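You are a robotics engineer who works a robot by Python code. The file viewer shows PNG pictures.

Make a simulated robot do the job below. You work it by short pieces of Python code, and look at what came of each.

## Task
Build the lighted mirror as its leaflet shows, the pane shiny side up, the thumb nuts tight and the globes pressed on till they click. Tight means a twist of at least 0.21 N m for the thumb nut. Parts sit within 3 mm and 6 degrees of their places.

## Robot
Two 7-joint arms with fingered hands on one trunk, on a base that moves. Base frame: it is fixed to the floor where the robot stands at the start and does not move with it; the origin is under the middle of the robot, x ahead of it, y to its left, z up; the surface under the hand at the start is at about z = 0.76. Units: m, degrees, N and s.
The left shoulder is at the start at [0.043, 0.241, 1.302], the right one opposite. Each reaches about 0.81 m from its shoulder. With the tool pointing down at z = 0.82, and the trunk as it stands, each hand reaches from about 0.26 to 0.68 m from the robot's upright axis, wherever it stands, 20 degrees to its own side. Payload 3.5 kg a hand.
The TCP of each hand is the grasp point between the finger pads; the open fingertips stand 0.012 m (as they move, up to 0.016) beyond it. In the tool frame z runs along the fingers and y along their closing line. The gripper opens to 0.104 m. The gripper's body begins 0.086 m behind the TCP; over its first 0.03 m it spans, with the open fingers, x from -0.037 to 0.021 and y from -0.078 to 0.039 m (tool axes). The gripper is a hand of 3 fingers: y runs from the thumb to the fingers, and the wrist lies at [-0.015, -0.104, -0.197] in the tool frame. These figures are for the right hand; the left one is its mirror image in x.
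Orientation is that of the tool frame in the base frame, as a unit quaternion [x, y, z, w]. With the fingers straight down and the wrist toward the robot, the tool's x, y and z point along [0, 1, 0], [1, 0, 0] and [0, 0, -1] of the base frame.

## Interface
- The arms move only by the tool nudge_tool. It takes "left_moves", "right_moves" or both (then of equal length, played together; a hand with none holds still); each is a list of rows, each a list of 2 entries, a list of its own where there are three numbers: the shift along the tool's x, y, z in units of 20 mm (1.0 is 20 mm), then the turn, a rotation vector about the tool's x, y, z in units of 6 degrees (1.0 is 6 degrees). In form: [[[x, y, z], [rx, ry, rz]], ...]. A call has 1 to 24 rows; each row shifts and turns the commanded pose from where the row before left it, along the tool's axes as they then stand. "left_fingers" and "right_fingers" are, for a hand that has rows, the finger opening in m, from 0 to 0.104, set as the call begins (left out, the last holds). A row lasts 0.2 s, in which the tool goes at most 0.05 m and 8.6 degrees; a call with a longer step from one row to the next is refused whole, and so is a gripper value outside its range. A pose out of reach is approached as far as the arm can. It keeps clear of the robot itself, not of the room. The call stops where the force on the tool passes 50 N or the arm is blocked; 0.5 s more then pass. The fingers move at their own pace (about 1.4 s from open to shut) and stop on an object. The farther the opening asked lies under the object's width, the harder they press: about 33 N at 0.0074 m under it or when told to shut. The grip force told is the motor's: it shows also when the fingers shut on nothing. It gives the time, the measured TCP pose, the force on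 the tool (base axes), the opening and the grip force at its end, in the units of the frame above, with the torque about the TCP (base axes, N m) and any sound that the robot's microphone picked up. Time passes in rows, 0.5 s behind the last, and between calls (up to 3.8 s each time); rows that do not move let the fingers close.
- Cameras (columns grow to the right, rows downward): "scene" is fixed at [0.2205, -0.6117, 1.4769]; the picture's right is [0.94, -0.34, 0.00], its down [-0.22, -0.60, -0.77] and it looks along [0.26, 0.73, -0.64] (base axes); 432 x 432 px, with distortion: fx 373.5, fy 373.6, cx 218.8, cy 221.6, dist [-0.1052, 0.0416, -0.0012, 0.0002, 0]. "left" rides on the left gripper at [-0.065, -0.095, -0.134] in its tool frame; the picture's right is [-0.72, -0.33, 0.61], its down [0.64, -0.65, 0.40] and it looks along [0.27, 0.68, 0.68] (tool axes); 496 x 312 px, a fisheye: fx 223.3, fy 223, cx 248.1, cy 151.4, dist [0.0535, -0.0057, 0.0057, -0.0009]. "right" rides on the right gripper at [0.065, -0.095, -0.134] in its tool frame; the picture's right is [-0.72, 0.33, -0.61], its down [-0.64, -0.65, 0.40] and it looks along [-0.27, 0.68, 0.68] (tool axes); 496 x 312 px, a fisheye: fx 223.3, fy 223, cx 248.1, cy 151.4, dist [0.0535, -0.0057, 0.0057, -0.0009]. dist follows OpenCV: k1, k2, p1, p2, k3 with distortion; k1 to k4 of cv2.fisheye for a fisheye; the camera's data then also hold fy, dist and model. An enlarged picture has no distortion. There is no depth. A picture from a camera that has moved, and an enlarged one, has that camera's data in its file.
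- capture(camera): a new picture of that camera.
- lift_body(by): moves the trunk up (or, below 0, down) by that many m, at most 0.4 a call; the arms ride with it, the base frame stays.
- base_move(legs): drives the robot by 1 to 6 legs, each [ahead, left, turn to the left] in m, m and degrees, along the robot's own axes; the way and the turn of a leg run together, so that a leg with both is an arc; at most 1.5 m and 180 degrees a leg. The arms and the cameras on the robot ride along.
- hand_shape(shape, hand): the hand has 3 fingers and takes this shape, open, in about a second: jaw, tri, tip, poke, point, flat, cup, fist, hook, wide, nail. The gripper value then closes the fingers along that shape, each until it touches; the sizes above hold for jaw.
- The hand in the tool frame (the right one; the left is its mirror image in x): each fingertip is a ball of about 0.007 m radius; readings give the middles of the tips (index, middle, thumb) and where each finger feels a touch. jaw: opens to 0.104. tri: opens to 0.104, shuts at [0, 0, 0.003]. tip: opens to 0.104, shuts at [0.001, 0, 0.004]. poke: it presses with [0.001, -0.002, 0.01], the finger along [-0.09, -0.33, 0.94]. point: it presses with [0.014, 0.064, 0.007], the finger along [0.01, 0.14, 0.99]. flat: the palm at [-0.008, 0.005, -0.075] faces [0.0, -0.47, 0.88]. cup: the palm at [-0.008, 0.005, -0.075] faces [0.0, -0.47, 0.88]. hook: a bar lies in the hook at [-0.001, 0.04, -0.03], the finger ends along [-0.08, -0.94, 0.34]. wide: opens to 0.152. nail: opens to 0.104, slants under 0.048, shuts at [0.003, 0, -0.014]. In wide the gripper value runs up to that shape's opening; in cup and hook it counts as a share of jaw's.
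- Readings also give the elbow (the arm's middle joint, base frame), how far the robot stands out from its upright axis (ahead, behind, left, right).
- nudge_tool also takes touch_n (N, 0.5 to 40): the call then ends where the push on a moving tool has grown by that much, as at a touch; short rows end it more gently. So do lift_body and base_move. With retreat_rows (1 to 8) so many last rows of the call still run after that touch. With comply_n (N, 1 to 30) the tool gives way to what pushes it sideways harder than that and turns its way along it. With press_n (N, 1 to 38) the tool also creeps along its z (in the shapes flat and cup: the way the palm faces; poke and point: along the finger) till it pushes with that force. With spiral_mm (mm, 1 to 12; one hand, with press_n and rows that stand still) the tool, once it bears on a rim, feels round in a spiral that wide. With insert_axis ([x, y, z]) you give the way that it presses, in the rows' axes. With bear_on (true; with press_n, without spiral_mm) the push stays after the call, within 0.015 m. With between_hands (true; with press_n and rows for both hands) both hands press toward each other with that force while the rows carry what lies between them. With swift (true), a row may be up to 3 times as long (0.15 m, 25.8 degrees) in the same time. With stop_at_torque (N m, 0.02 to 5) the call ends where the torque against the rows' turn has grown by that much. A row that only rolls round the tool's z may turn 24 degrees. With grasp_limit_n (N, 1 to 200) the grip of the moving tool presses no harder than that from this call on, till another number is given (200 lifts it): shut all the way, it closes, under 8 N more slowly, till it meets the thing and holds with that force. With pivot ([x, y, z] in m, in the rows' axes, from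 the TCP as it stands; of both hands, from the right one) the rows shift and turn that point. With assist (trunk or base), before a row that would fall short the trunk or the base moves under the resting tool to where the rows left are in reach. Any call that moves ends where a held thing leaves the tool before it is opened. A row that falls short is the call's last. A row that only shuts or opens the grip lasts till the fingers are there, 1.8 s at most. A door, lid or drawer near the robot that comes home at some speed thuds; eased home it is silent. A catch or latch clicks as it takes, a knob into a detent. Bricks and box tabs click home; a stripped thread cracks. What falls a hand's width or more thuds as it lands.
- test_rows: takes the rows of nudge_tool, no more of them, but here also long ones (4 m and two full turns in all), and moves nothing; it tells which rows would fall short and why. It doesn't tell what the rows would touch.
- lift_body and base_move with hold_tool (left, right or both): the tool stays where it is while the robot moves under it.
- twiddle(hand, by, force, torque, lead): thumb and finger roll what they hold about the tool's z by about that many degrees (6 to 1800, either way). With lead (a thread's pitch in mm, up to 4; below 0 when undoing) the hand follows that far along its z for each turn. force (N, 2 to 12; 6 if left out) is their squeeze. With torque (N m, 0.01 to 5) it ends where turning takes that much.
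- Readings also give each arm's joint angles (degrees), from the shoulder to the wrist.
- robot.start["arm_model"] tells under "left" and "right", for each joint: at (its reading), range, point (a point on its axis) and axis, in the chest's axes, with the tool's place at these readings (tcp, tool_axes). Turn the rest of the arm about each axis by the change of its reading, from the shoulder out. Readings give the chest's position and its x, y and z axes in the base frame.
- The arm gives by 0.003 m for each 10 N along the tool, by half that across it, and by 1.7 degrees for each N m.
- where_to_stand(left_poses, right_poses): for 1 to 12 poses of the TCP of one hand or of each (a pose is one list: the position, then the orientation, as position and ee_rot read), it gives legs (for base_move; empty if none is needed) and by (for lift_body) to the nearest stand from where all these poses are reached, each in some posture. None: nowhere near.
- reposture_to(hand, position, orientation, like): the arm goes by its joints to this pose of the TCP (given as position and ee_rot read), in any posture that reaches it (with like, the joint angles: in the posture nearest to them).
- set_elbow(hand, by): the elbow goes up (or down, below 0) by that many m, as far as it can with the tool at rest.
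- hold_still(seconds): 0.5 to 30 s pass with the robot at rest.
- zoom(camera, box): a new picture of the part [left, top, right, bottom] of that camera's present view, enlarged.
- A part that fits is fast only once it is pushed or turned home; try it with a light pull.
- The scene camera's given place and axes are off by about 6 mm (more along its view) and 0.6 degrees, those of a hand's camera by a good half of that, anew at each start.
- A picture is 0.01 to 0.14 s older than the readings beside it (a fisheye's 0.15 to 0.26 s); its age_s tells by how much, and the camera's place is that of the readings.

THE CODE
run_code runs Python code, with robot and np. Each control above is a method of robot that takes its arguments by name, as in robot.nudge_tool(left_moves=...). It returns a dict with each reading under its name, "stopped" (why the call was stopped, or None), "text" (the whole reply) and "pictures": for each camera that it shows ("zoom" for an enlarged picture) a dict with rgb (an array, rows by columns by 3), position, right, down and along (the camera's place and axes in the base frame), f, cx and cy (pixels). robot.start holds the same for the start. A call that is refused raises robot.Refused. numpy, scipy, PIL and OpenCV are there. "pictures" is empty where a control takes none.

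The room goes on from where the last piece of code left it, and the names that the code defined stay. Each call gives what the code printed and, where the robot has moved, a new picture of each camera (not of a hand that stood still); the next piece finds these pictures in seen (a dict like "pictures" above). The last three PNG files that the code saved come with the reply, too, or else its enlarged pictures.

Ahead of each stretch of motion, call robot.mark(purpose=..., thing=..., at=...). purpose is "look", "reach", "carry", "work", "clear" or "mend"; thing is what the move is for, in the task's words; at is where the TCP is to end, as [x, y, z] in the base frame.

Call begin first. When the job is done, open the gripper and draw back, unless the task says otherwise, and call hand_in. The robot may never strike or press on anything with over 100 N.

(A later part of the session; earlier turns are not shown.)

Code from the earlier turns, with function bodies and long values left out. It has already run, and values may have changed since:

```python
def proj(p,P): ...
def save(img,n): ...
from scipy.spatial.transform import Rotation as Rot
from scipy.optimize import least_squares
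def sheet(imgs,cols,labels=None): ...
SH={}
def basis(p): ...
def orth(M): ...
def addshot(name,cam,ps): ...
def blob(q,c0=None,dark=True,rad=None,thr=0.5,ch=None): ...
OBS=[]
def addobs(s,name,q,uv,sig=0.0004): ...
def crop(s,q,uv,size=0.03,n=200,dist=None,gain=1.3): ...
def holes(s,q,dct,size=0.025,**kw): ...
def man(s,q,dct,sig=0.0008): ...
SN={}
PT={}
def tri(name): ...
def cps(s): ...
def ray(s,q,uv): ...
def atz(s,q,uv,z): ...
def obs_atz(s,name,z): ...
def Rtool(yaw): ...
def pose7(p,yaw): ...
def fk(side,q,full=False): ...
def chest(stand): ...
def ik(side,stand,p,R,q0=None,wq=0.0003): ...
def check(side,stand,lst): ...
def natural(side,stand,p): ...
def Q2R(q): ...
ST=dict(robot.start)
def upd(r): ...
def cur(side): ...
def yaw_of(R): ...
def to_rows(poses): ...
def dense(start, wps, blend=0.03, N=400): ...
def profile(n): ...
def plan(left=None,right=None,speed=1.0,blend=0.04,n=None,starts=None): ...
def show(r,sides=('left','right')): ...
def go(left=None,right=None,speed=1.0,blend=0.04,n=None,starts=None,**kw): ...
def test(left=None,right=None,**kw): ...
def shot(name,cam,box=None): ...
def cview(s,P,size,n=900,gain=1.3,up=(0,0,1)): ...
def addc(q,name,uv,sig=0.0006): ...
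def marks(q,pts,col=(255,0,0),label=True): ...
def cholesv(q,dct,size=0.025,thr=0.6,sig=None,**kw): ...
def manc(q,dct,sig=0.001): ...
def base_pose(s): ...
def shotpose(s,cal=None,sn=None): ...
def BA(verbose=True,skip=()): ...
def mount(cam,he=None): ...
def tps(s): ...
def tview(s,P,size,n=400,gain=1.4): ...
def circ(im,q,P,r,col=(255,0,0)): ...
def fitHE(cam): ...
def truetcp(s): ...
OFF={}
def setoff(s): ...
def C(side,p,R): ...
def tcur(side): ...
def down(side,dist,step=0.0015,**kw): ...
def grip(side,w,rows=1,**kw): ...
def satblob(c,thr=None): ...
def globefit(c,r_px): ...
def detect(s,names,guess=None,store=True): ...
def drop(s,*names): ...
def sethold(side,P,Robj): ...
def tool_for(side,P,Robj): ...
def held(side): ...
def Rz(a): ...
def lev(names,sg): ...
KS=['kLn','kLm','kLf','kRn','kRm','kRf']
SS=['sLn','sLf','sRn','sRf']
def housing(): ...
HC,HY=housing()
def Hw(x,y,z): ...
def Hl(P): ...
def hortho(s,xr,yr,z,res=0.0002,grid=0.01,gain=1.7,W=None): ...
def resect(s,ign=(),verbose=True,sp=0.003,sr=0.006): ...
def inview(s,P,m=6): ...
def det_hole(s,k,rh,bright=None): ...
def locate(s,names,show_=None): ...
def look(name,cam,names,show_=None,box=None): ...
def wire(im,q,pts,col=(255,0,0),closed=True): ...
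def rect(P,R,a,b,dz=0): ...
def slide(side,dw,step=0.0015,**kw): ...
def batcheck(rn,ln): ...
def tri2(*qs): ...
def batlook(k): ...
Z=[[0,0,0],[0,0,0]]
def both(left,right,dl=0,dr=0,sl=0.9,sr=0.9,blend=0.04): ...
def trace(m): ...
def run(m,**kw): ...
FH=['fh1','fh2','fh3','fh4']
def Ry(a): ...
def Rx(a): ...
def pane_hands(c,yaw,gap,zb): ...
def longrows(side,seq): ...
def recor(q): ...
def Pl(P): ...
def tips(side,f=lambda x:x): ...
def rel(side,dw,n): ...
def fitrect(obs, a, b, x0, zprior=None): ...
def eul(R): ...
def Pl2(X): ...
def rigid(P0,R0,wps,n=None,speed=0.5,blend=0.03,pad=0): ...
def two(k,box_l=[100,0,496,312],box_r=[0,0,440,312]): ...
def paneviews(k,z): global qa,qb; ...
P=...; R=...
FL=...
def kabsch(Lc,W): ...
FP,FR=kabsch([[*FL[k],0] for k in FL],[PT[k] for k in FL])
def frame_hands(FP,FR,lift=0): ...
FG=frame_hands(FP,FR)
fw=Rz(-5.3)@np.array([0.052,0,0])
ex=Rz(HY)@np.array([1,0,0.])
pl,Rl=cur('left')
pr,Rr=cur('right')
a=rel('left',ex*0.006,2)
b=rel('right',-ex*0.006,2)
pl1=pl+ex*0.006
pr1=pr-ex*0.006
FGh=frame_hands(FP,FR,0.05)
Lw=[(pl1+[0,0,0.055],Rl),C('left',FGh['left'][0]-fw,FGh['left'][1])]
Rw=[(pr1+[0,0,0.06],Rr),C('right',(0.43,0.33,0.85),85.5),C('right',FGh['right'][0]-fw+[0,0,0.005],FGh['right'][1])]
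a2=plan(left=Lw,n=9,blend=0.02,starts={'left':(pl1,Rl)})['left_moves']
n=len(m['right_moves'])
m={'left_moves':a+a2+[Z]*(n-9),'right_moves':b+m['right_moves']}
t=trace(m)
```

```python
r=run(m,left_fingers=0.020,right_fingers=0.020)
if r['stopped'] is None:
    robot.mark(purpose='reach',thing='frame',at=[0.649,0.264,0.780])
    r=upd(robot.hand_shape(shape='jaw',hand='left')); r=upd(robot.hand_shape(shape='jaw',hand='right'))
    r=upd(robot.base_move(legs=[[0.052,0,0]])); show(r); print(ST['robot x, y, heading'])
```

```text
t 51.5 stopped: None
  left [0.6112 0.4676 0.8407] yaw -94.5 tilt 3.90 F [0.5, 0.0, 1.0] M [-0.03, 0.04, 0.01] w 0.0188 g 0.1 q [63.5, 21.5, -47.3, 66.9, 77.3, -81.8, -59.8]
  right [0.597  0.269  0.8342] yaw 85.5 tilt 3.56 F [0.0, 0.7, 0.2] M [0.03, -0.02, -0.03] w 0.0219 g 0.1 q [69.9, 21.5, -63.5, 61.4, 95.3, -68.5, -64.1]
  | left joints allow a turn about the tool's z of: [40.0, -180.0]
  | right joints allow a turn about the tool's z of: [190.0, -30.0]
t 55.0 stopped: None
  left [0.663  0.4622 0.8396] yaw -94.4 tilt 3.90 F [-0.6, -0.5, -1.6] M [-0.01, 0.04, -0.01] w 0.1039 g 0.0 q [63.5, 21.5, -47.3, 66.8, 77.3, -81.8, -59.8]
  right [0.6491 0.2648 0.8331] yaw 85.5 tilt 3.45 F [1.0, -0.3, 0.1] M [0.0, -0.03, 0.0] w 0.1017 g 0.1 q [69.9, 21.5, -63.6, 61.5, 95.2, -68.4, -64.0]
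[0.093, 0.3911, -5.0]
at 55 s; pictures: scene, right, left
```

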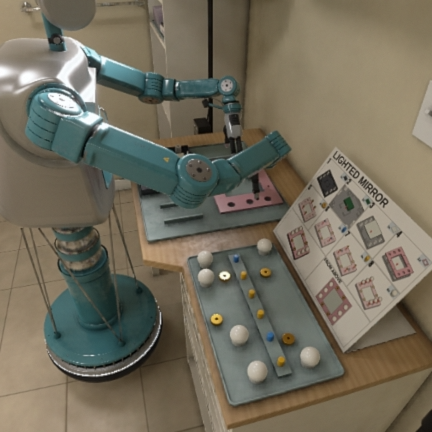

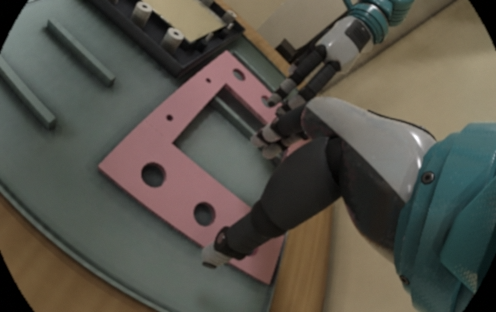

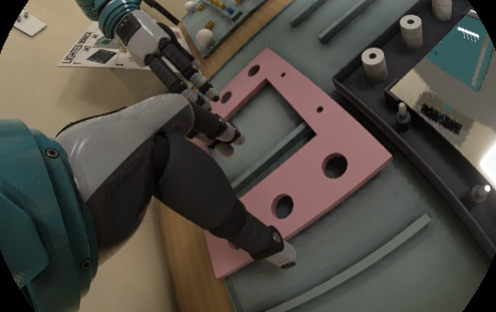

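```python
shot('L18','left',[130,0,496,312]); shot('R18','right',[0,0,380,312])
def Fw(x,y,z=0): return FP+FR@np.array([x,y,z])
def Fl(P): return FR.T@(np.array(P)-FP)
for k in FL: PT[k]=Fw(*FL[k])
locate('L18',KS+FH); locate('R18',KS+FH)
qa=cview('L18',(0.58,0.43,0.79),0.36,1200,gain=1.4); save(marks(qa,PT),'a.png')
qb=cview('R18',(0.62,0.33,0.79),0.30,1200,gain=1.4); save(marks(qb,PT),'b.png')
```

```text
L18 cam in tool [-0.0656 -0.0964 -0.1331] [0.2673 0.6853 0.6774] [-0.7179 -0.3273  0.6144]
R18 cam in tool [ 0.064  -0.0956 -0.1361] [-0.2708  0.6849  0.6765] [-0.7185  0.3239 -0.6155]
L18 resid {'kRm': 0.6, 'kRf': 0.5, 'fh1': 0.6, 'fh2': 0.5} true-reading mm [-0.1363  3.4442  3.9404] deg [ 0.4115 -0.233  -0.1149]
R18 resid {'kRm': 0.4, 'kRf': 1.2, 'fh1': 0.5, 'fh2': 0.4} true-reading mm [ 0.0646 -0.2438  2.3727] deg [-0.1325 -0.0758  0.087 ]
at 55 s; pictures: a.png, b.png
```

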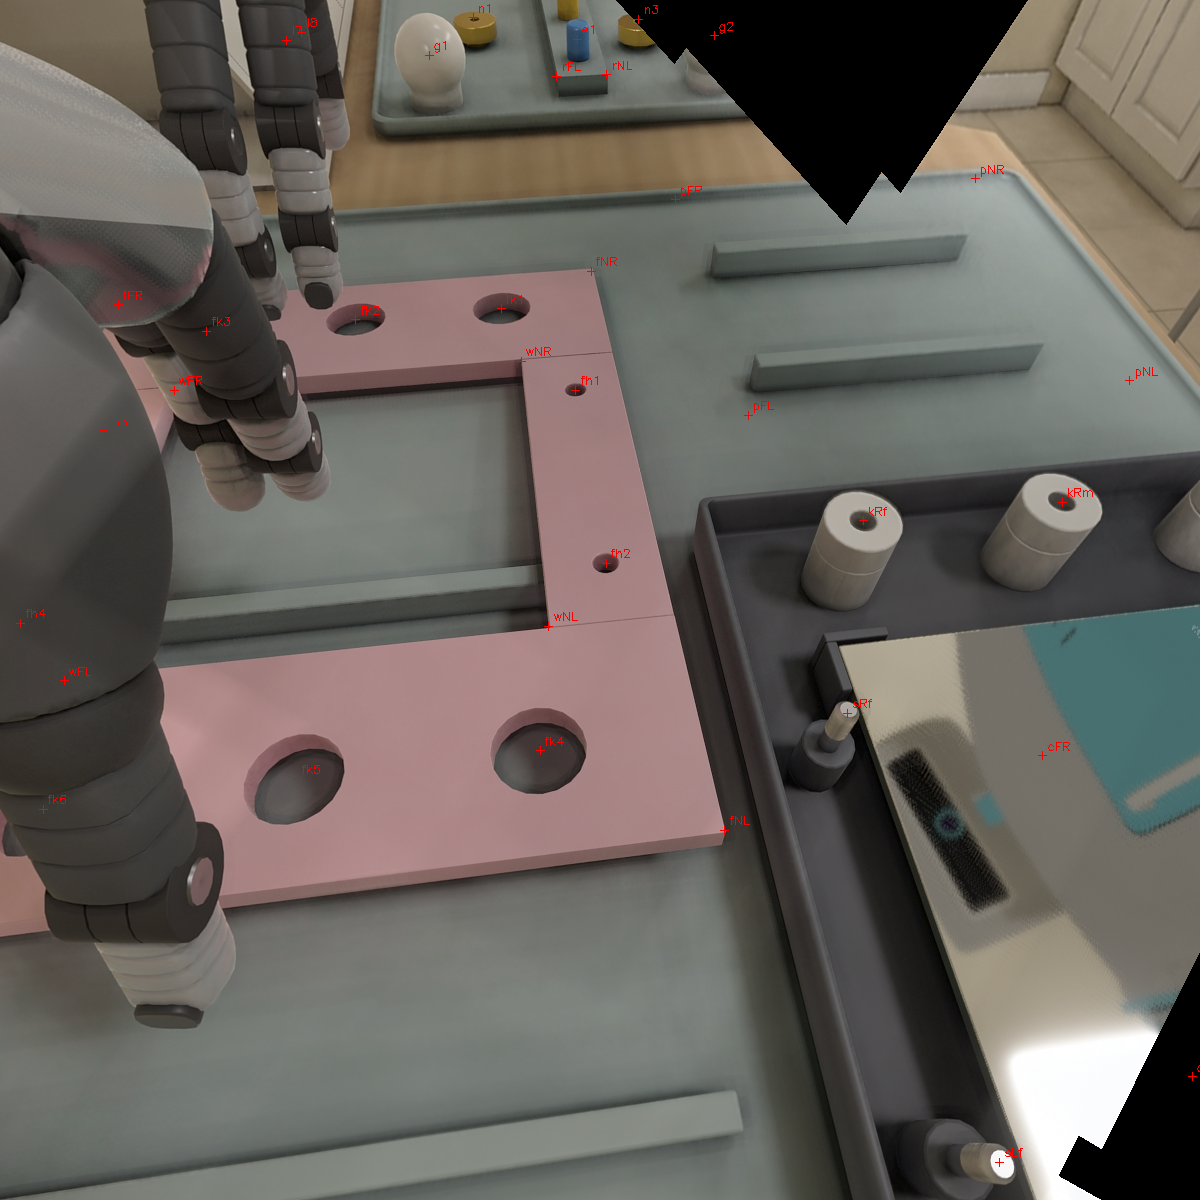

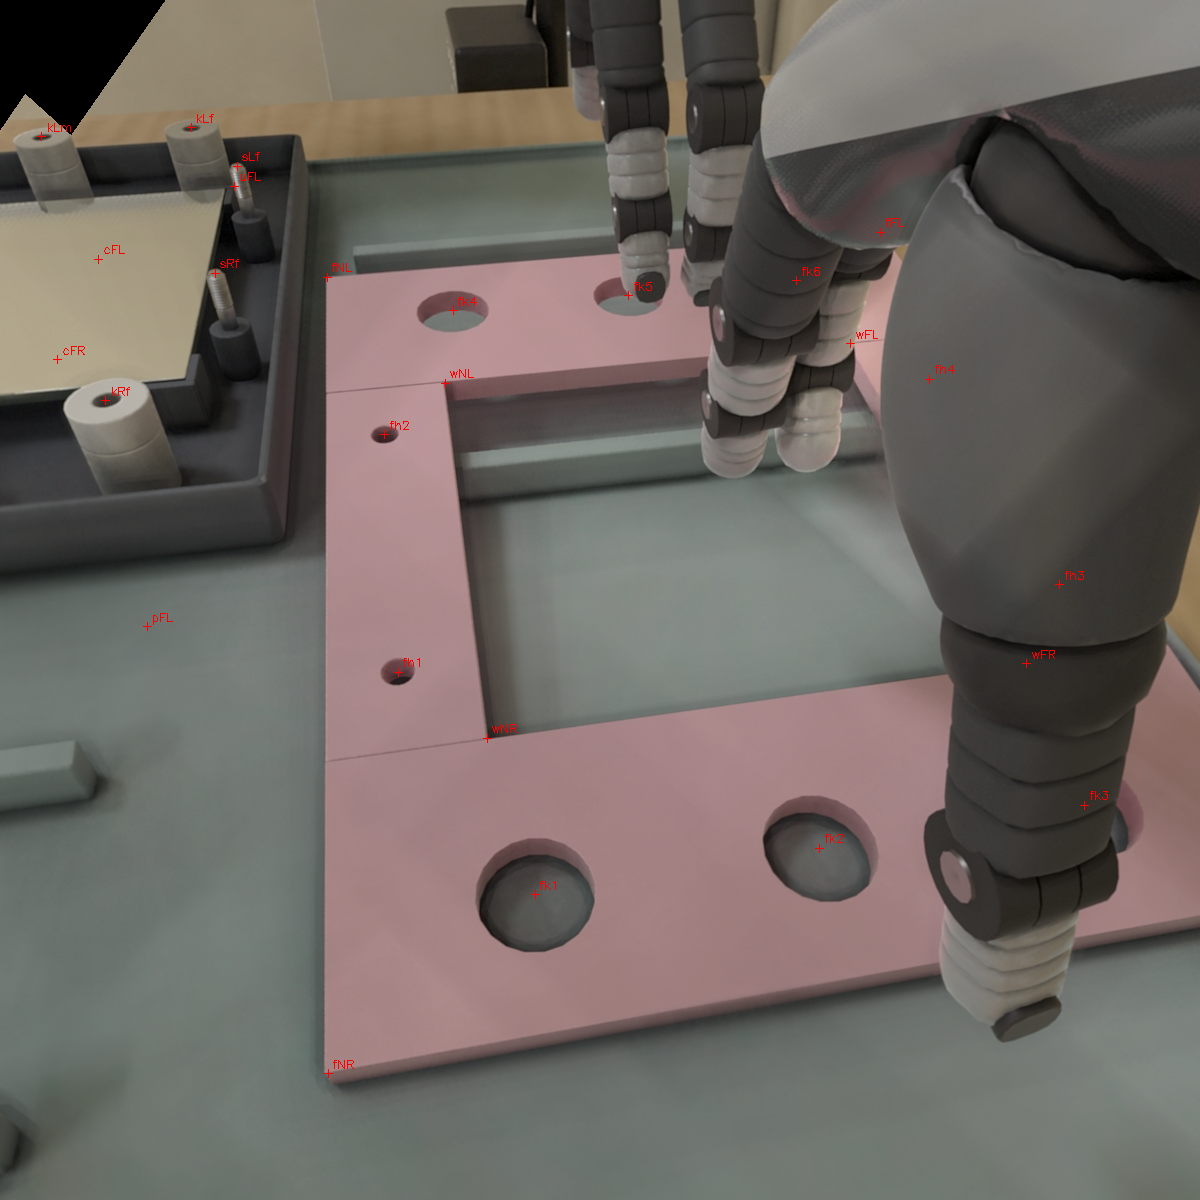

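```python
manc(qa,{'fk4':(539,751),'fk5':(294,779),'fk1':(501,308),'fk2':(356,319),'sRf':(848,712),'sLf':(1002,1163),'fNL':(725,831)},0.001); resect('L18')
manc(qb,{'fk1':(535,895),'fk2':(820,848),'fk4':(452,311),'wNR':(488,739),'sRf':(215,274),'kLf':(191,128)},0.001); resect('R18')
FG=frame_hands(FP,FR)
m=plan(left=[C('left',FG['left'][0]+[0,0,0.02],FG['left'][1]),C('left',*FG['left'])],right=[C('right',FG['right'][0]+[0,0,0.02],FG['right'][1]),C('right',FG['right'][0]+[0,0,0.002],FG['right'][1])],n=6,blend=0.01); m={k:v+[Z,Z] for k,v in m.items()}
r=run(m,left_fingers=0.080,right_fingers=0.080)
shot('L19','left',[130,0,496,312]); shot('R19','right',[0,0,380,312]); SN['L19']=SN['L18'].copy(); SN['R19']=SN['R18'].copy()
locate('L19',KS+FH); locate('R19',KS+FH)
print(tips('left',Fl),tips('right',Fl),tips('right'))
```

```text
L18 resid {'kRm': 1.4, 'kRf': 0.8, 'fh1': 1.1, 'fh2': 0.7, 'fk4': 1.0, 'fk5': 1.3, 'fk1': 0.6, 'fk2': 1.2, 'sRf': 0.6, 'sLf': 0.8, 'fNL': 1.0} true-reading mm [-0.1186  3.2505  3.1303] deg [ 0.2747 -0.1007 -0.1227]
R18 resid {'kRm': 0.2, 'kRf': 1.4, 'fh1': 0.5, 'fh2': 0.9, 'fk1': 0.4, 'fk2': 0.2, 'fk4': 0.6, 'wNR': 1.2, 'sRf': 0.8, 'kLf': 0.2} true-reading mm [-0.0611 -0.1401  2.2305] deg [-0.0588 -0.1243  0.0641]
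t 57.0 stopped: None
  left [0.6621 0.4636 0.791 ] yaw -94.5 tilt 3.33 F [-0.6, 0.2, 0.2] M [0.01, 0.02, -0.01] w 0.0822 g 0.0 q [60.7, 19.1, -47.7, 59.6, 76.5, -77.4, -66.4]
  right [0.6481 0.2661 0.7806] yaw 85.5 tilt 3.45 F [-0.1, 0.7, 0.6] M [0.0, 0.02, -0.01] w 0.0802 g 0.0 q [65.9, 17.8, -63.2, 53.1, 94.5, -65.5, -71.6]
  | left_mean force: [0.5, -0.01, -0.11]
  | right_mean force: [0.2, -0.19, 0.16]
  | left joints allow a turn about the tool's z of: [30.0, -190.0]
  | right joints allow a turn about the tool's z of: [180.0, -20.0]
L19 cam in tool [-0.0635 -0.0956 -0.133 ] [0.2718 0.6836 0.6773] [-0.7174 -0.3251  0.6161]
R19 cam in tool [ 0.0637 -0.0951 -0.1363] [-0.2698  0.6849  0.6768] [-0.7189  0.3244 -0.6148]
L19 resid {'kRf': 1.3, 'fh1': 0.7, 'fh2': 2.8} true-reading mm [ 2.1857  3.3406 -1.8847] deg [0.5165 1.1153 0.292 ]
R19 resid {'fh1': 0.2, 'fh2': 0.2} true-reading mm [1.1511 2.4464 0.8578] deg [-0.1354  0.0169 -0.1523]
[[-0.0085  0.0542 -0.0077]
 [ 0.0081  0.0552 -0.0075]
 [-0.0021  0.1508 -0.0085]] [[-0.0081 -0.0496 -0.0003]
 [ 0.0095 -0.0493 -0.0011]
 [-0.002  -0.1452  0.0033]] [[0.6468 0.3159 0.7805]
 [0.6643 0.3149 0.7797]
 [0.6452 0.2201 0.7761]]
at 57 s; pictures: scene, right, left, 1377_zoom.png, 1378_zoom.png, 1379_zoom.png
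```

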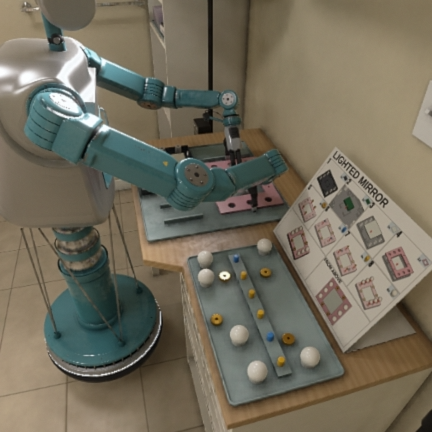

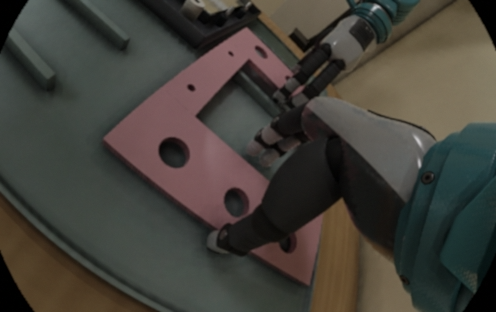

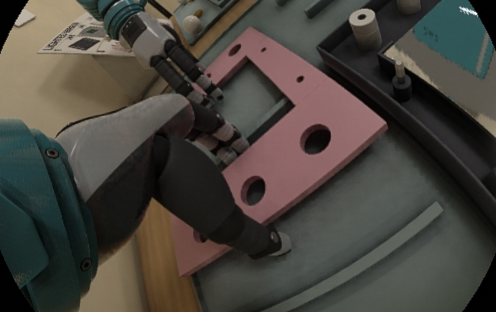

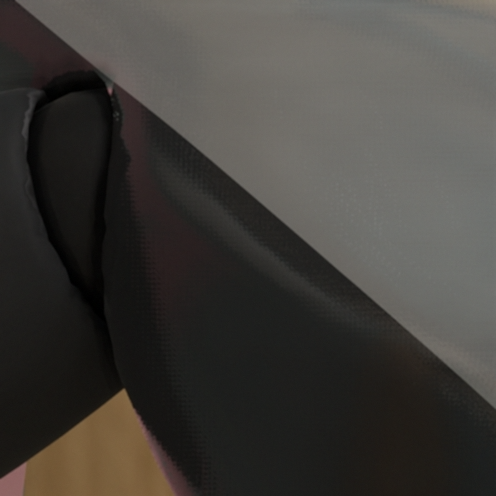

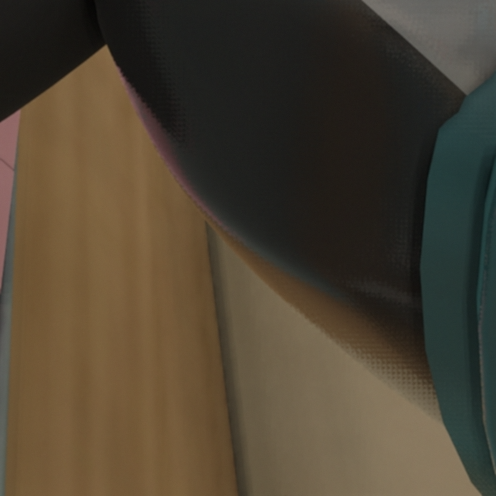

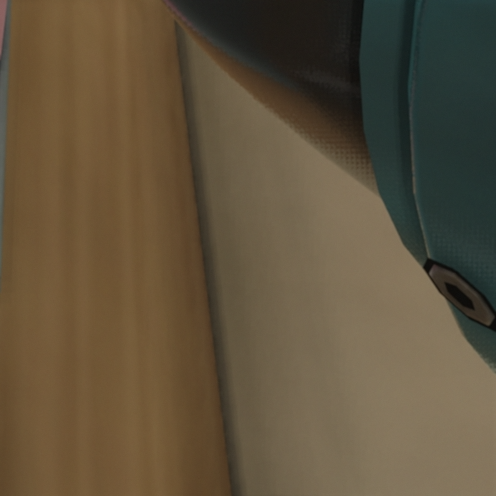

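```python
SN['L19']=SN['L18'].copy(); SN['R19']=SN['R18'].copy()
qa=cview('L19',(0.60,0.43,0.79),0.30,1200,gain=1.4); save(marks(qa,PT),'a.png')
qb=cview('R19',(0.62,0.33,0.785),0.28,1200,gain=1.6); save(marks(qb,PT),'b.png')
```

```text
at 57 s; pictures: a.png, b.png
```

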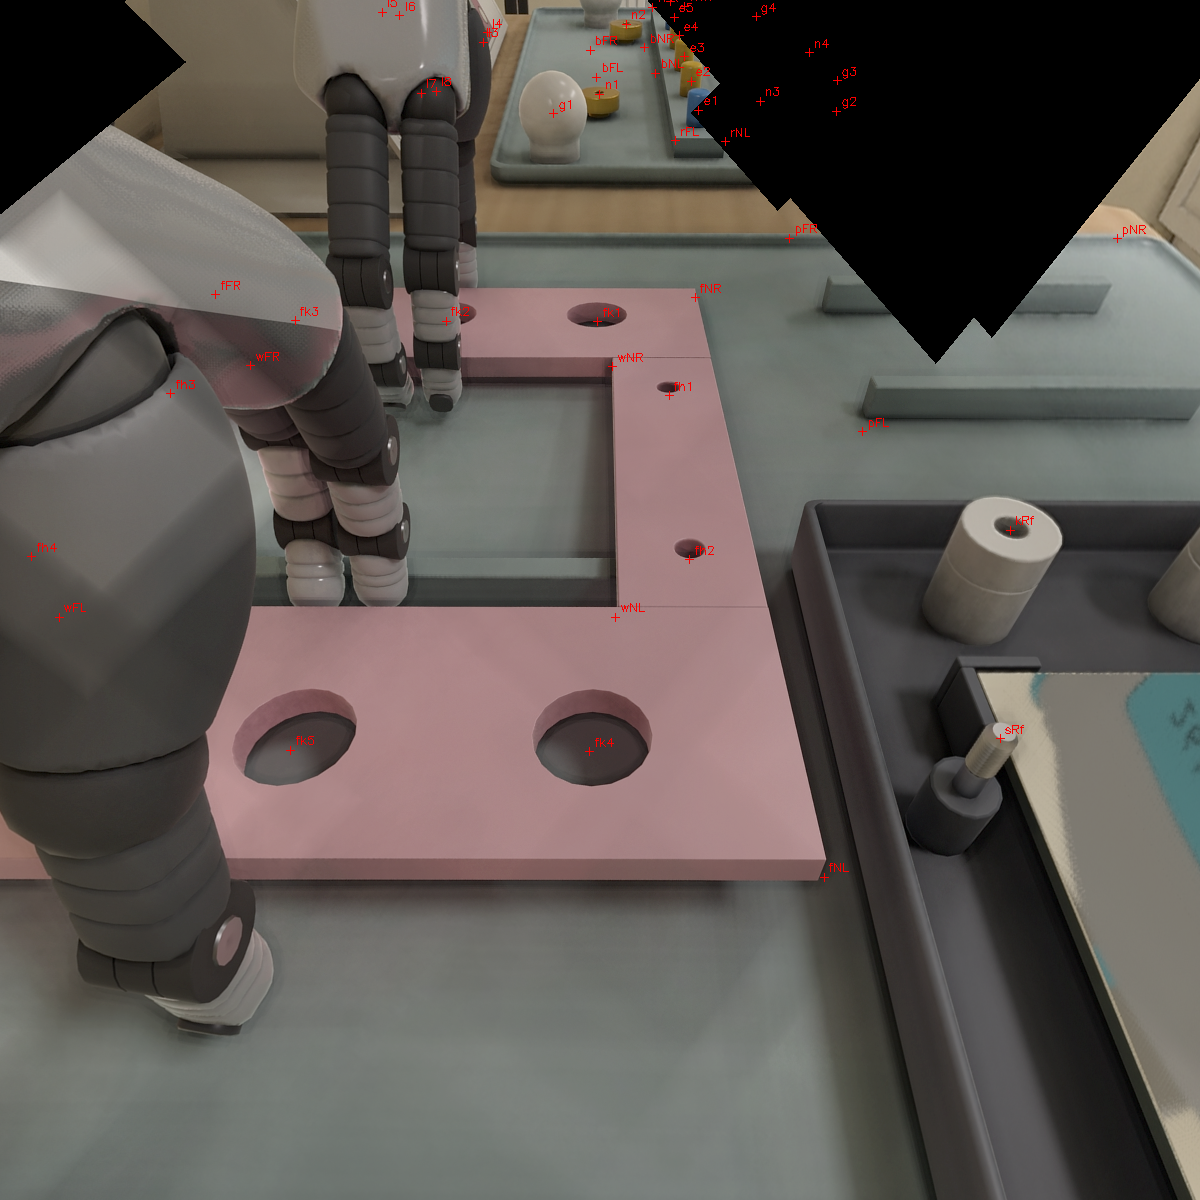

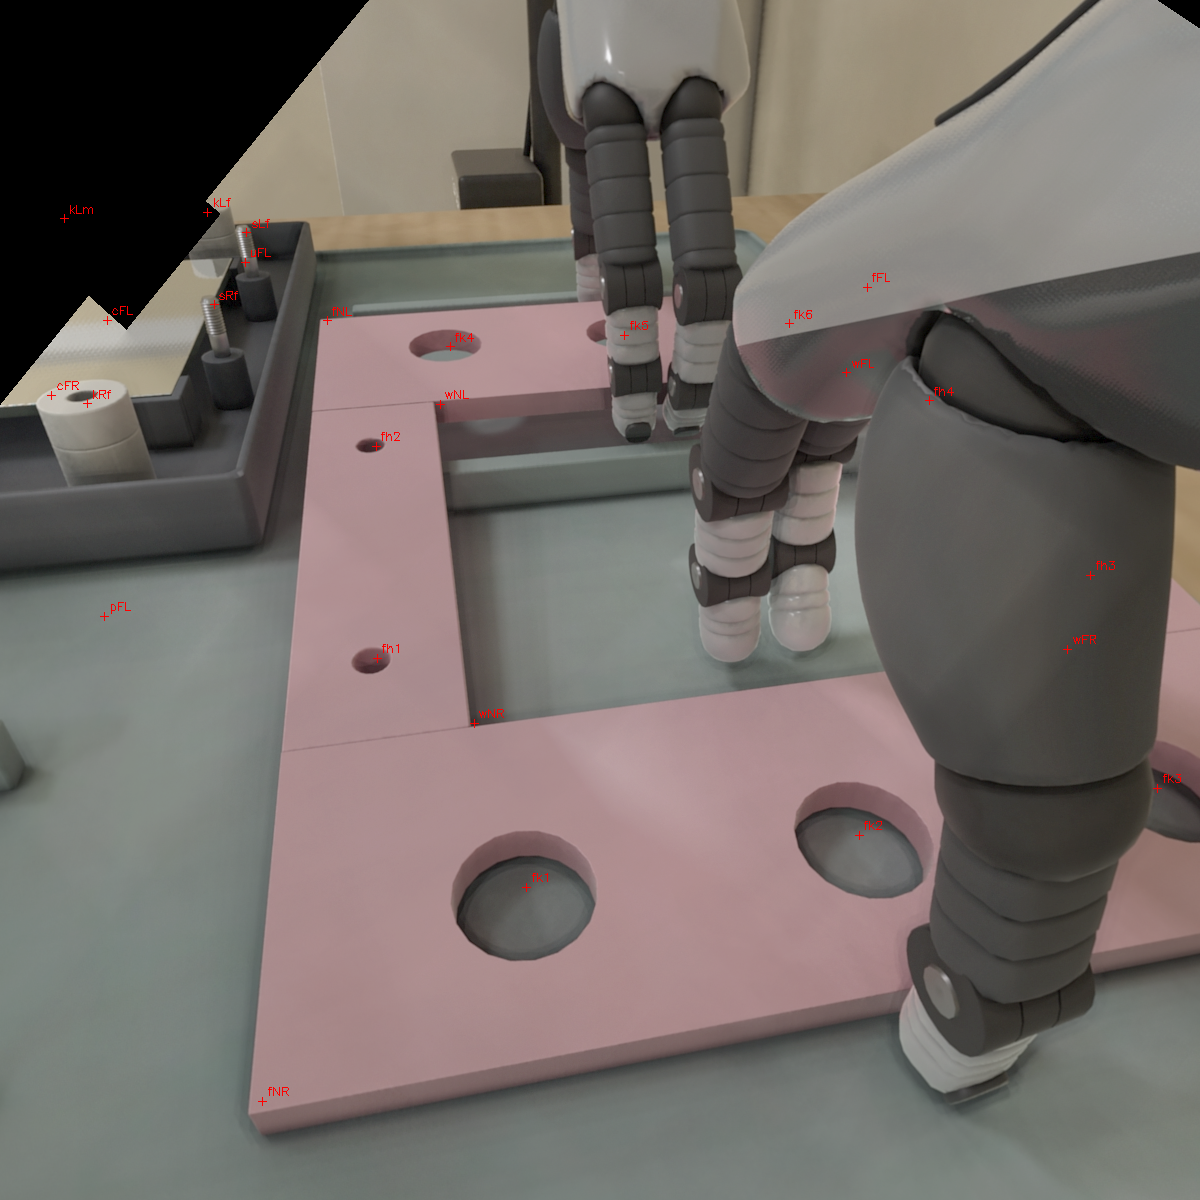

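```python
PT['fNL']=Fw(-0.1045,0.1344);PT['fNR']=Fw(-0.1045,-0.1344);PT['wNL']=Fw(-0.0677,0.0675);PT['wNR']=Fw(-0.0677,-0.0675)
manc(qa,{'fk4':(593,737),'fk5':(295,737),'fk1':(597,314),'fNL':(826,859),'fNR':(695,288),'wNL':(618,606),'wNR':(612,357),'sRf':(1005,731),'kRf':(1011,527)},0.001)
manc(qb,{'fk1':(524,896),'fk2':(865,840),'fk4':(445,345),'wNR':(470,726),'wNL':(434,402),'fNR':(249,1112),'fNL':(321,319),'kRf':(82,396),'sRf':(210,299),'sLf':(242,229)},0.001)
hs=KS+SS
resect('L19',ign=hs); resect('R19',ign=hs)
print(tips('left',Fl),tips('right',Fl))
for s in('L19','R19'):
    for k in('kRf','sRf'): print(s,k,(obs_atz(s,k,PT[k][2])-PT[k])*1000)
```

```text
L19 resid {'fh1': 0.9, 'fh2': 1.1, 'fk4': 0.4, 'fk5': 0.3, 'fk1': 0.5, 'fNL': 0.5, 'fNR': 0.6, 'wNL': 0.7, 'wNR': 0.7} true-reading mm [3.5578 5.1362 2.0198] deg [ 0.4394 -0.3631 -0.1613]
R19 resid {'fh1': 0.6, 'fh2': 0.3, 'fk1': 1.2, 'fk2': 1.0, 'fk4': 0.2, 'wNR': 0.6, 'wNL': 0.3, 'fNR': 1.7, 'fNL': 0.5} true-reading mm [1.0868 3.216  0.1548] deg [ 0.0597 -0.1369 -0.1622]
[[-0.0074  0.0565 -0.0041]
 [ 0.0091  0.0574 -0.0036]
 [-0.0005  0.153  -0.0047]] [[-0.0082 -0.0489 -0.0009]
 [ 0.0094 -0.0486 -0.0016]
 [-0.0022 -0.1445  0.0024]]
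L19 kRf [1.0812 3.6807 0.    ]
L19 sRf [0.0882 2.3149 0.    ]
R19 kRf [1.0599 4.0008 0.    ]
R19 sRf [1.2607 3.1225 0.    ]
at 57 s; pictures: none, as the robot has not moved
```

```python
m={'left_moves':rel('left',[0.001,0,0.001],1)+[Z],'right_moves':rel('right',[0,0,-0.0015],1)+[Z]}
r=run(m)
r=run({'left_moves':[Z]*5,'right_moves':[Z]*5},left_fingers=0.052,right_fingers=0.052,grasp_limit_n=18); print(ST['left_fingertips'],ST['right_fingertips'])
```

```text
t 57.9 stopped: None
  left [0.6652 0.4633 0.7924] yaw -94.5 tilt 3.32 F [0.0, 0.8, -0.3] M [-0.03, 0.01, 0.01] w 0.0809 g 0.1 q [60.9, 19.0, -47.7, 59.3, 76.5, -77.5, -66.5]
  right [0.6487 0.2666 0.7808] yaw 85.5 tilt 3.23 F [-0.4, -0.7, 4.4] M [-0.24, 0.04, -0.01] w 0.0796 g 0.1 q [66.0, 17.6, -63.3, 52.8, 94.3, -65.5, -71.6]
  | right_touch: [-, -, [0.0039, -0.0538, 0.0098]]
  | left joints allow a turn about the tool's z of: [30.0, -190.0]
  | right joints allow a turn about the tool's z of: [180.0, -20.0]
t 59.6 stopped: None
  left [0.6652 0.4633 0.7923] yaw -94.5 tilt 3.32 F [1.1, -0.1, -0.3] M [0.08, 0.0, 0.02] w 0.062 g 18.0 q [60.9, 19.0, -47.7, 59.3, 76.5, -77.5, -66.4]
  right [0.6479 0.2645 0.7795] yaw 85.4 tilt 3.10 F [-0.5, -2.0, 2.7] M [-0.15, 0.01, 0.05] w 0.0602 g 18.2 q [66.1, 17.6, -63.3, 52.8, 94.2, -65.6, -71.5]
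  | left_mean force: [0.21, 0.38, -0.05]
  | left_touch: [[-0.0057, 0.0339, 0.004], [0.0103, 0.0341, 0.0034], [0.0, -0.0332, 0.0025]]
  | right_mean force: [-0.45, -1.94, 3.32]
  | right_touch: [[0.0059, 0.0297, 0.0035], [-0.0107, 0.0304, 0.0041], [-0.0001, -0.0379, 0.0053]]
  | left joints allow a turn about the tool's z of: [30.0, -190.0]
  | right joints allow a turn about the tool's z of: [180.0, -20.0]
[[-0.0057, 0.0383, 0.0046], [0.0105, 0.0383, 0.0042], [0.0001, -0.0382, 0.0032]] [[0.0054, 0.0338, 0.0035], [-0.0112, 0.0356, 0.0036], [-0.0005, -0.042, 0.0026]]
at 60 s; pictures: scene, right, left
```

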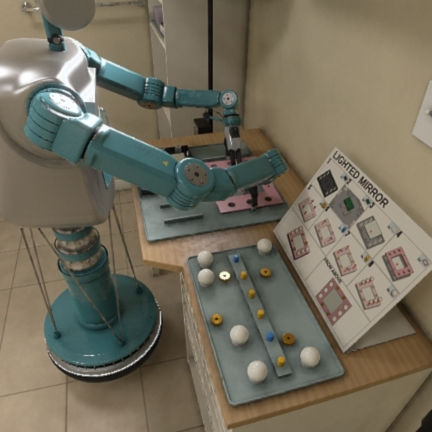

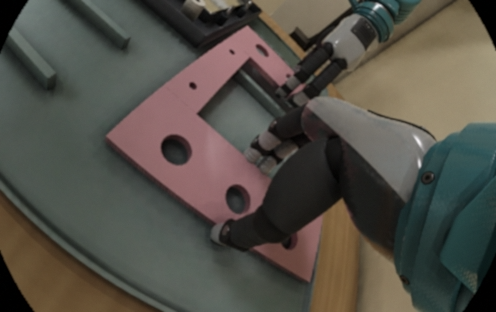

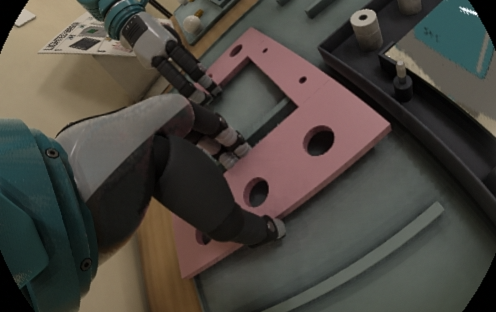

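```python
robot.mark(purpose='carry',thing='frame',at=[0.4387,0.4395,0.803])
P0=FP+[0,0.002,0]
m=rigid(P0,FR,[(P0+[0,0,0.012],Rz(HY)@Rx(2.5)),((P0[0],P0[1],0.836),Rz(HY))],n=8,blend=0.005,pad=1)
r=run(m); print(ST['left_fingertips'],ST['right_fingertips'])
```

```text
t 61.1 stopped: stopped in row 6 (right hand): the held thing left the tool; the commanded pose is now the measured one
  left [0.6653 0.4631 0.809 ] yaw -94.5 tilt 1.15 F [0.2, 0.2, -3.2] M [0.29, -0.02, 0.0] w 0.0616 g 17.9 q [60.9, 20.1, -46.0, 61.7, 78.1, -78.7, -65.8]
  right [0.6501 0.2671 0.81  ] yaw 85.5 tilt 0.36 F [0.6, 0.3, -0.4] M [0.01, -0.01, 0.01] w 0.0507 g 0.1 q [69.1, 18.9, -64.3, 58.1, 91.6, -68.2, -64.3]
  | left_touch: [[-0.0065, 0.0341, 0.0042], [0.0106, 0.0345, 0.0038], [0.0004, -0.0325, 0.0027]]
  | left joints allow a turn about the tool's z of: [30.0, -200.0]
  | right joints allow a turn about the tool's z of: [180.0, -20.0]
  | stopped in row 6 (right hand): the held thing left the tool; the commanded pose is now the measured one
[[-0.0058, 0.0393, 0.0043], [0.0104, 0.0383, 0.0036], [0.0001, -0.0382, 0.0032]] [[0.0066, 0.0351, 0.0044], [-0.0107, 0.033, 0.0043], [-0.0014, -0.0339, 0.0033]]
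at 61 s; pictures: scene, right, left
```

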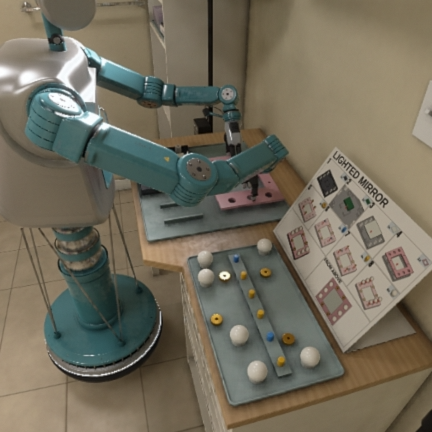

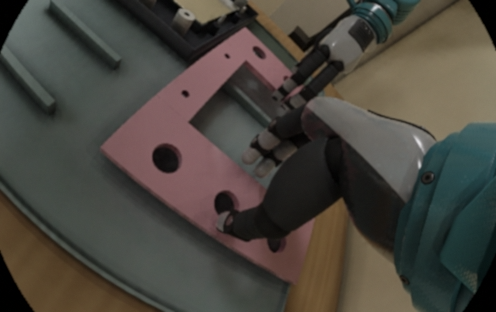

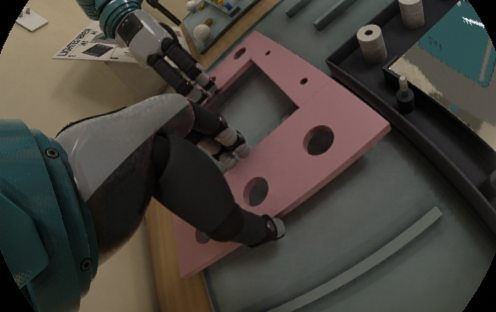

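```python
shot('L20','left',[130,0,496,312]); shot('R20','right',[0,0,380,312]); SN['L20']=SN['L18'].copy(); SN['R20']=SN['R18'].copy()
for k in list(PT):
    if k[0] in 'fwpb': PT.pop(k)
locate('L20',KS); locate('R20',KS)
qa=cview('L20',(0.60,0.41,0.80),0.32,1200,gain=1.4); save(marks(qa,PT),'a.png')
qb=cview('R20',(0.61,0.33,0.795),0.30,1200,gain=1.6); save(marks(qb,PT),'b.png')
```

```text
L20 cam in tool [-0.0655 -0.095  -0.1343] [0.2716 0.6816 0.6795] [-0.719  -0.3256  0.614 ]
R20 cam in tool [ 0.0636 -0.0958 -0.1367] [-0.2673  0.6829  0.6798] [-0.7208  0.3265 -0.6114]
L20 resid {'kRf': 0.0} true-reading mm [-0.9384  0.6157 -0.3235] deg [ 0.3159 -0.1566  0.128 ]
R20 resid {'kRf': 0.0} true-reading mm [-0.3769 -1.6265  0.4334] deg [-0.2675  0.2152 -0.1187]
at 61 s; pictures: a.png, b.png
```

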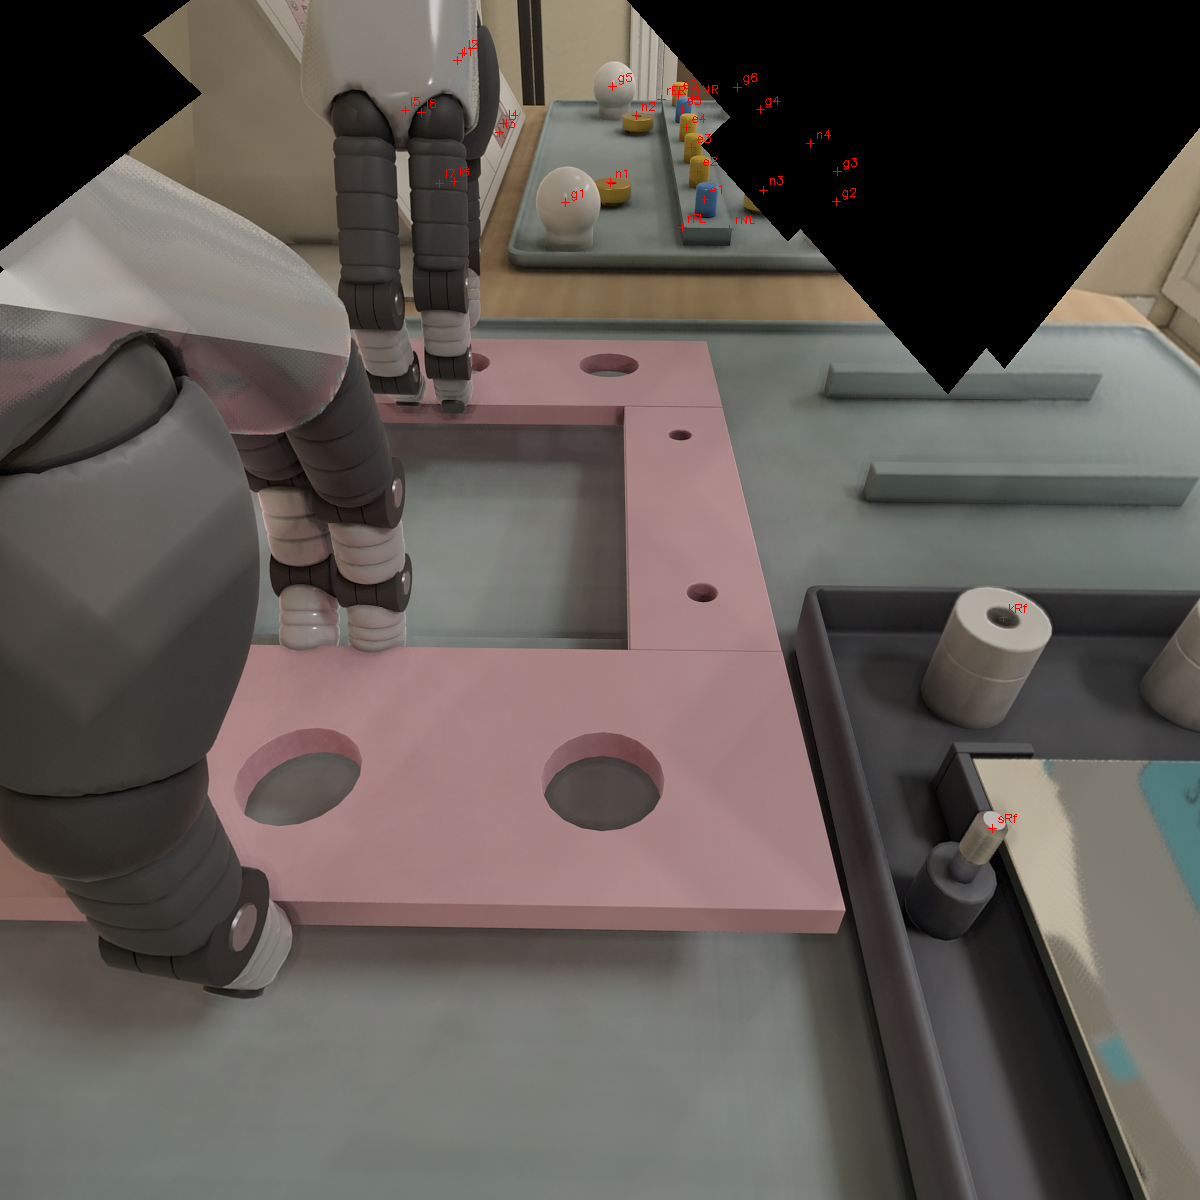

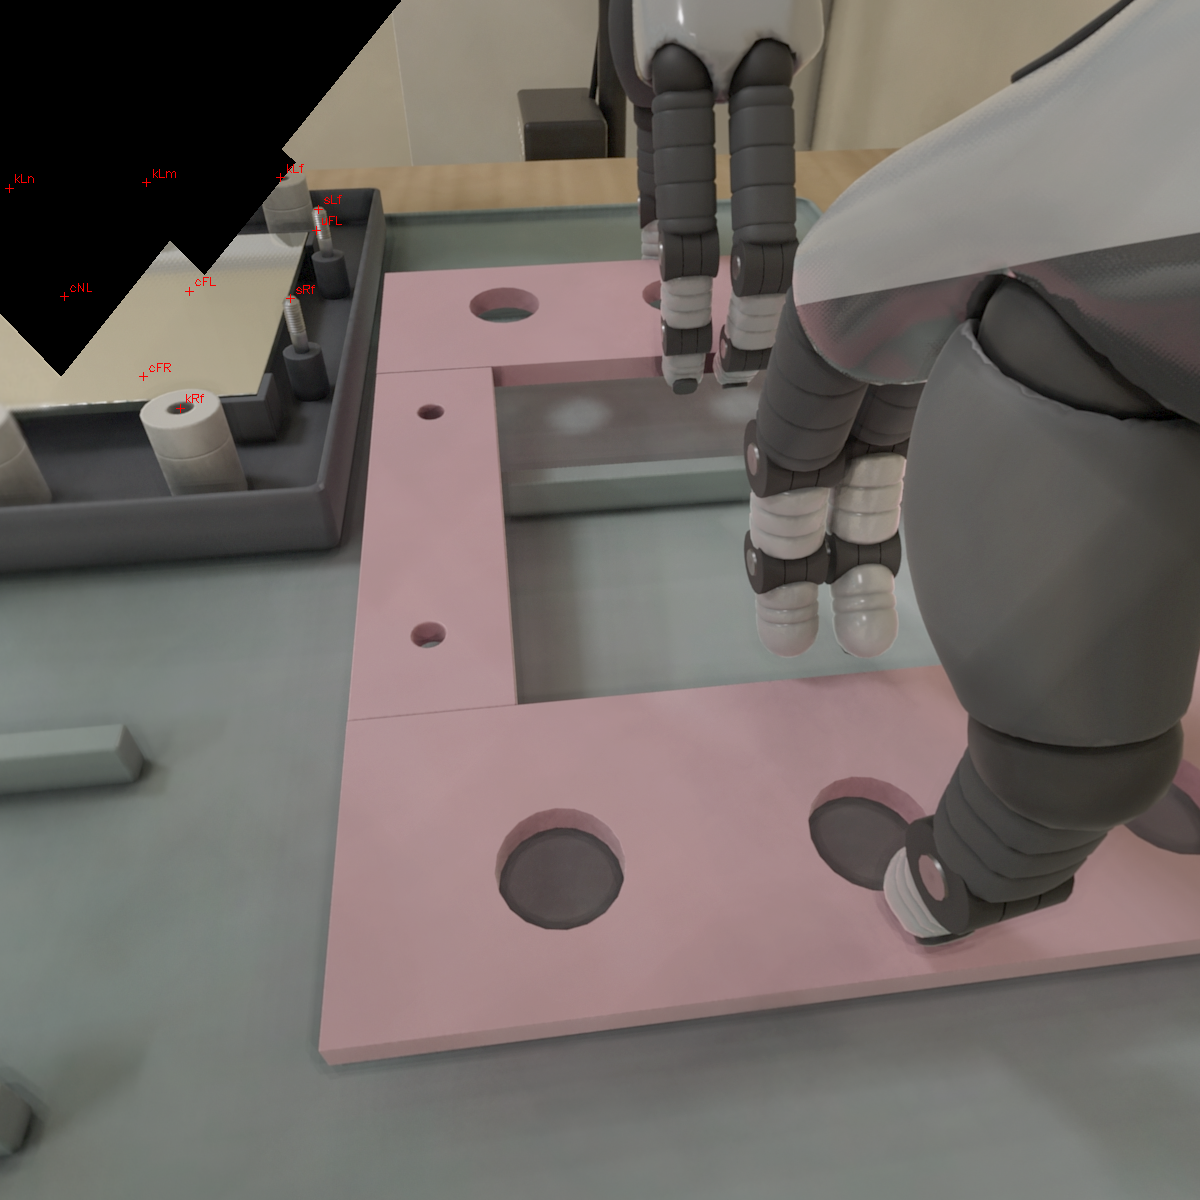

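```python
FM={k:np.array([*v,0]) for k,v in FL.items()}
FM.update({'fNL':np.array([-0.1045,0.1344,0]),'fNR':np.array([-0.1045,-0.1344,0]),'fFL':np.array([0.1045,0.1344,0]),'fFR':np.array([0.1045,-0.1344,0]),'wNL':np.array([-0.0677,0.0675,0]),'wNR':np.array([-0.0677,-0.0675,0]),'wFL':np.array([0.0677,0.0675,0]),'wFR':np.array([0.0677,-0.0675,0])})
def jointfit(shots,P0,R0,model=FM,sp=0.003,sr=0.006):
    ob=[o for o in OBS if o[0] in shots and (o[1] in PT or o[1] in model)]
    def f(x):
        R=R0@Rot.from_rotvec(x[3:6]).as_matrix(); res=[]
        ps={s:shotpose(s,sn=x[6+6*i:12+6*i]) for i,s in enumerate(shots)}
        for s,k,r_,sg in ob:
            X=x[:3]+R@model[k] if k in model else PT[k]; o,Rc=ps[s]; q=Rc.T@(X-o); dd=np.linalg.norm(q)
            res+=list(np.cross(q/dd,r_)/np.hypot(sg,0.00012/dd))
        for i in range(len(shots)): res+=list(x[6+6*i:9+6*i]/sp)+list(x[9+6*i:12+6*i]/sr)
        return np.array(res)
    r=least_squares(f,np.concatenate([P0,np.zeros(3)]+[SN.get(s,np.zeros(6)) for s in shots]),x_scale=0.001,loss='soft_l1',f_scale=1.5)
    for i,s in enumerate(shots): SN[s]=r.x[6+6*i:12+6*i]; setoff(s)
    e_=np.linalg.norm(r.fun[:3*len(ob)].reshape(-1,3),axis=1); print('rms %.2f'%np.sqrt((e_**2).mean()),[(o[0],o[1],round(float(v),1)) for o,v in zip(ob,e_) if v>1.8])
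    for s in shots: c=SH[s]['cam']; print(' ',s,'true-reading',OFF[c][0]*1000,np.degrees(Rot.from_matrix(OFF[c][1]).as_rotvec()))
    return r.x[:3],R0@Rot.from_rotvec(r.x[3:6]).as_matrix()
manc(qa,{'fk4':(603,781),'fk5':(298,777),'fk1':(609,365),'fNL':(845,910),'fNR':(707,342),'wNL':(630,649),'wNR':(624,407),'sRf':(993,819),'fh1':(680,435),'fh2':(702,592),'g1':(568,200),'g5':(615,84),'e1':(706,200)},0.001)
manc(qb,{'fk1':(560,869),'fk2':(868,833),'fk4':(504,305),'wNR':(516,704),'wNL':(492,368),'fNR':(319,1051),'fNL':(386,274),'sRf':(291,301),'sLf':(319,209),'fh1':(428,634),'fh2':(430,411)},0.001)
FP,FR=jointfit(['L20','R20'],FP+[0,0,0.015],FR); print(FP,eul(FR))
print(tips('left',Fl),tips('right',Fl))
```

```text
rms 1.17 [('L20', 'kRf', 1.9), ('L20', 'sRf', 3.0), ('R20', 'sRf', 1.9)]
  L20 true-reading [ 0.2913  2.7075 -0.3635] [0.438  0.3421 0.2295]
  R20 true-reading [-0.0775 -0.5463 -0.2098] [-0.1338  0.2271  0.0207]
[0.658  0.363  0.7994] [ 4.5824  0.4415 -4.27  ]
[[-0.0059  0.064  -0.0012]
 [ 0.0103  0.0651 -0.0006]
 [-0.0001  0.1415 -0.0043]] [[-0.0073 -0.061   0.011 ]
 [ 0.01   -0.0631  0.0113]
 [ 0.0005 -0.1297  0.0174]]
at 61 s; pictures: none, as the robot has not moved
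```

```python
robot.mark(purpose='mend',thing='frame',at=[0.649,0.262,0.792])
Rr=FR@Rx(0.5)@Rtool(90); pr_=Fw(0,-0.101,-0.0035)-Rr@np.array([-0.0015,0,0.0034])
m=plan(right=[C('right',pr_,Rr)],n=4); m['right_moves']=[Z,Z]+m['right_moves']+[Z,Z]
r=run(m,right_fingers=0.084)
shot('R21','right',[0,0,380,312]); shot('L21','left',[130,0,496,312]); SN['L21']=SN['L20'].copy(); SN['R21']=SN['R20'].copy()
def fviews(k,cl,cr,size=0.30):
    global qa,qb
    pts={**{n:PT[n] for n in PT if n[0] in 'ksg'},**{n:FP+FR@v for n,v in FM.items()}}
    qa=cview('L%d'%k,cl,size,1200,gain=1.4); save(marks(qa,pts),'a.png')
    qb=cview('R%d'%k,cr,size,1200,gain=1.6); save(marks(qb,pts),'b.png')
fviews(21,(0.60,0.41,0.80),(0.61,0.33,0.795))
```

```text
t 63.3 stopped: None
  right [0.6485 0.263  0.7914] yaw 85.5 tilt 5.16 F [-0.7, 0.1, 0.9] M [0.01, 0.02, -0.02] w 0.0849 g 0.1 q [65.8, 18.6, -61.1, 53.7, 95.4, -67.3, -72.0]
  | left_mean force: [-0.29, -0.13, -3.15]
  | left_touch: [[-0.0058, 0.0339, 0.004], [0.0115, 0.0344, 0.0039], [-0.0016, -0.0324, 0.0026]]
  | right_mean force: [0.24, 0.12, -0.35]
  | right joints allow a turn about the tool's z of: [190.0, -20.0]
R21 cam in tool [ 0.0634 -0.0957 -0.1365] [-0.2672  0.683   0.6798] [-0.7196  0.3278 -0.6121]
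L21 cam in tool [-0.0654 -0.0951 -0.1341] [0.2715 0.6823 0.6788] [-0.7186 -0.3255  0.6146]
at 63 s; pictures: scene, right, a.png, b.png
```

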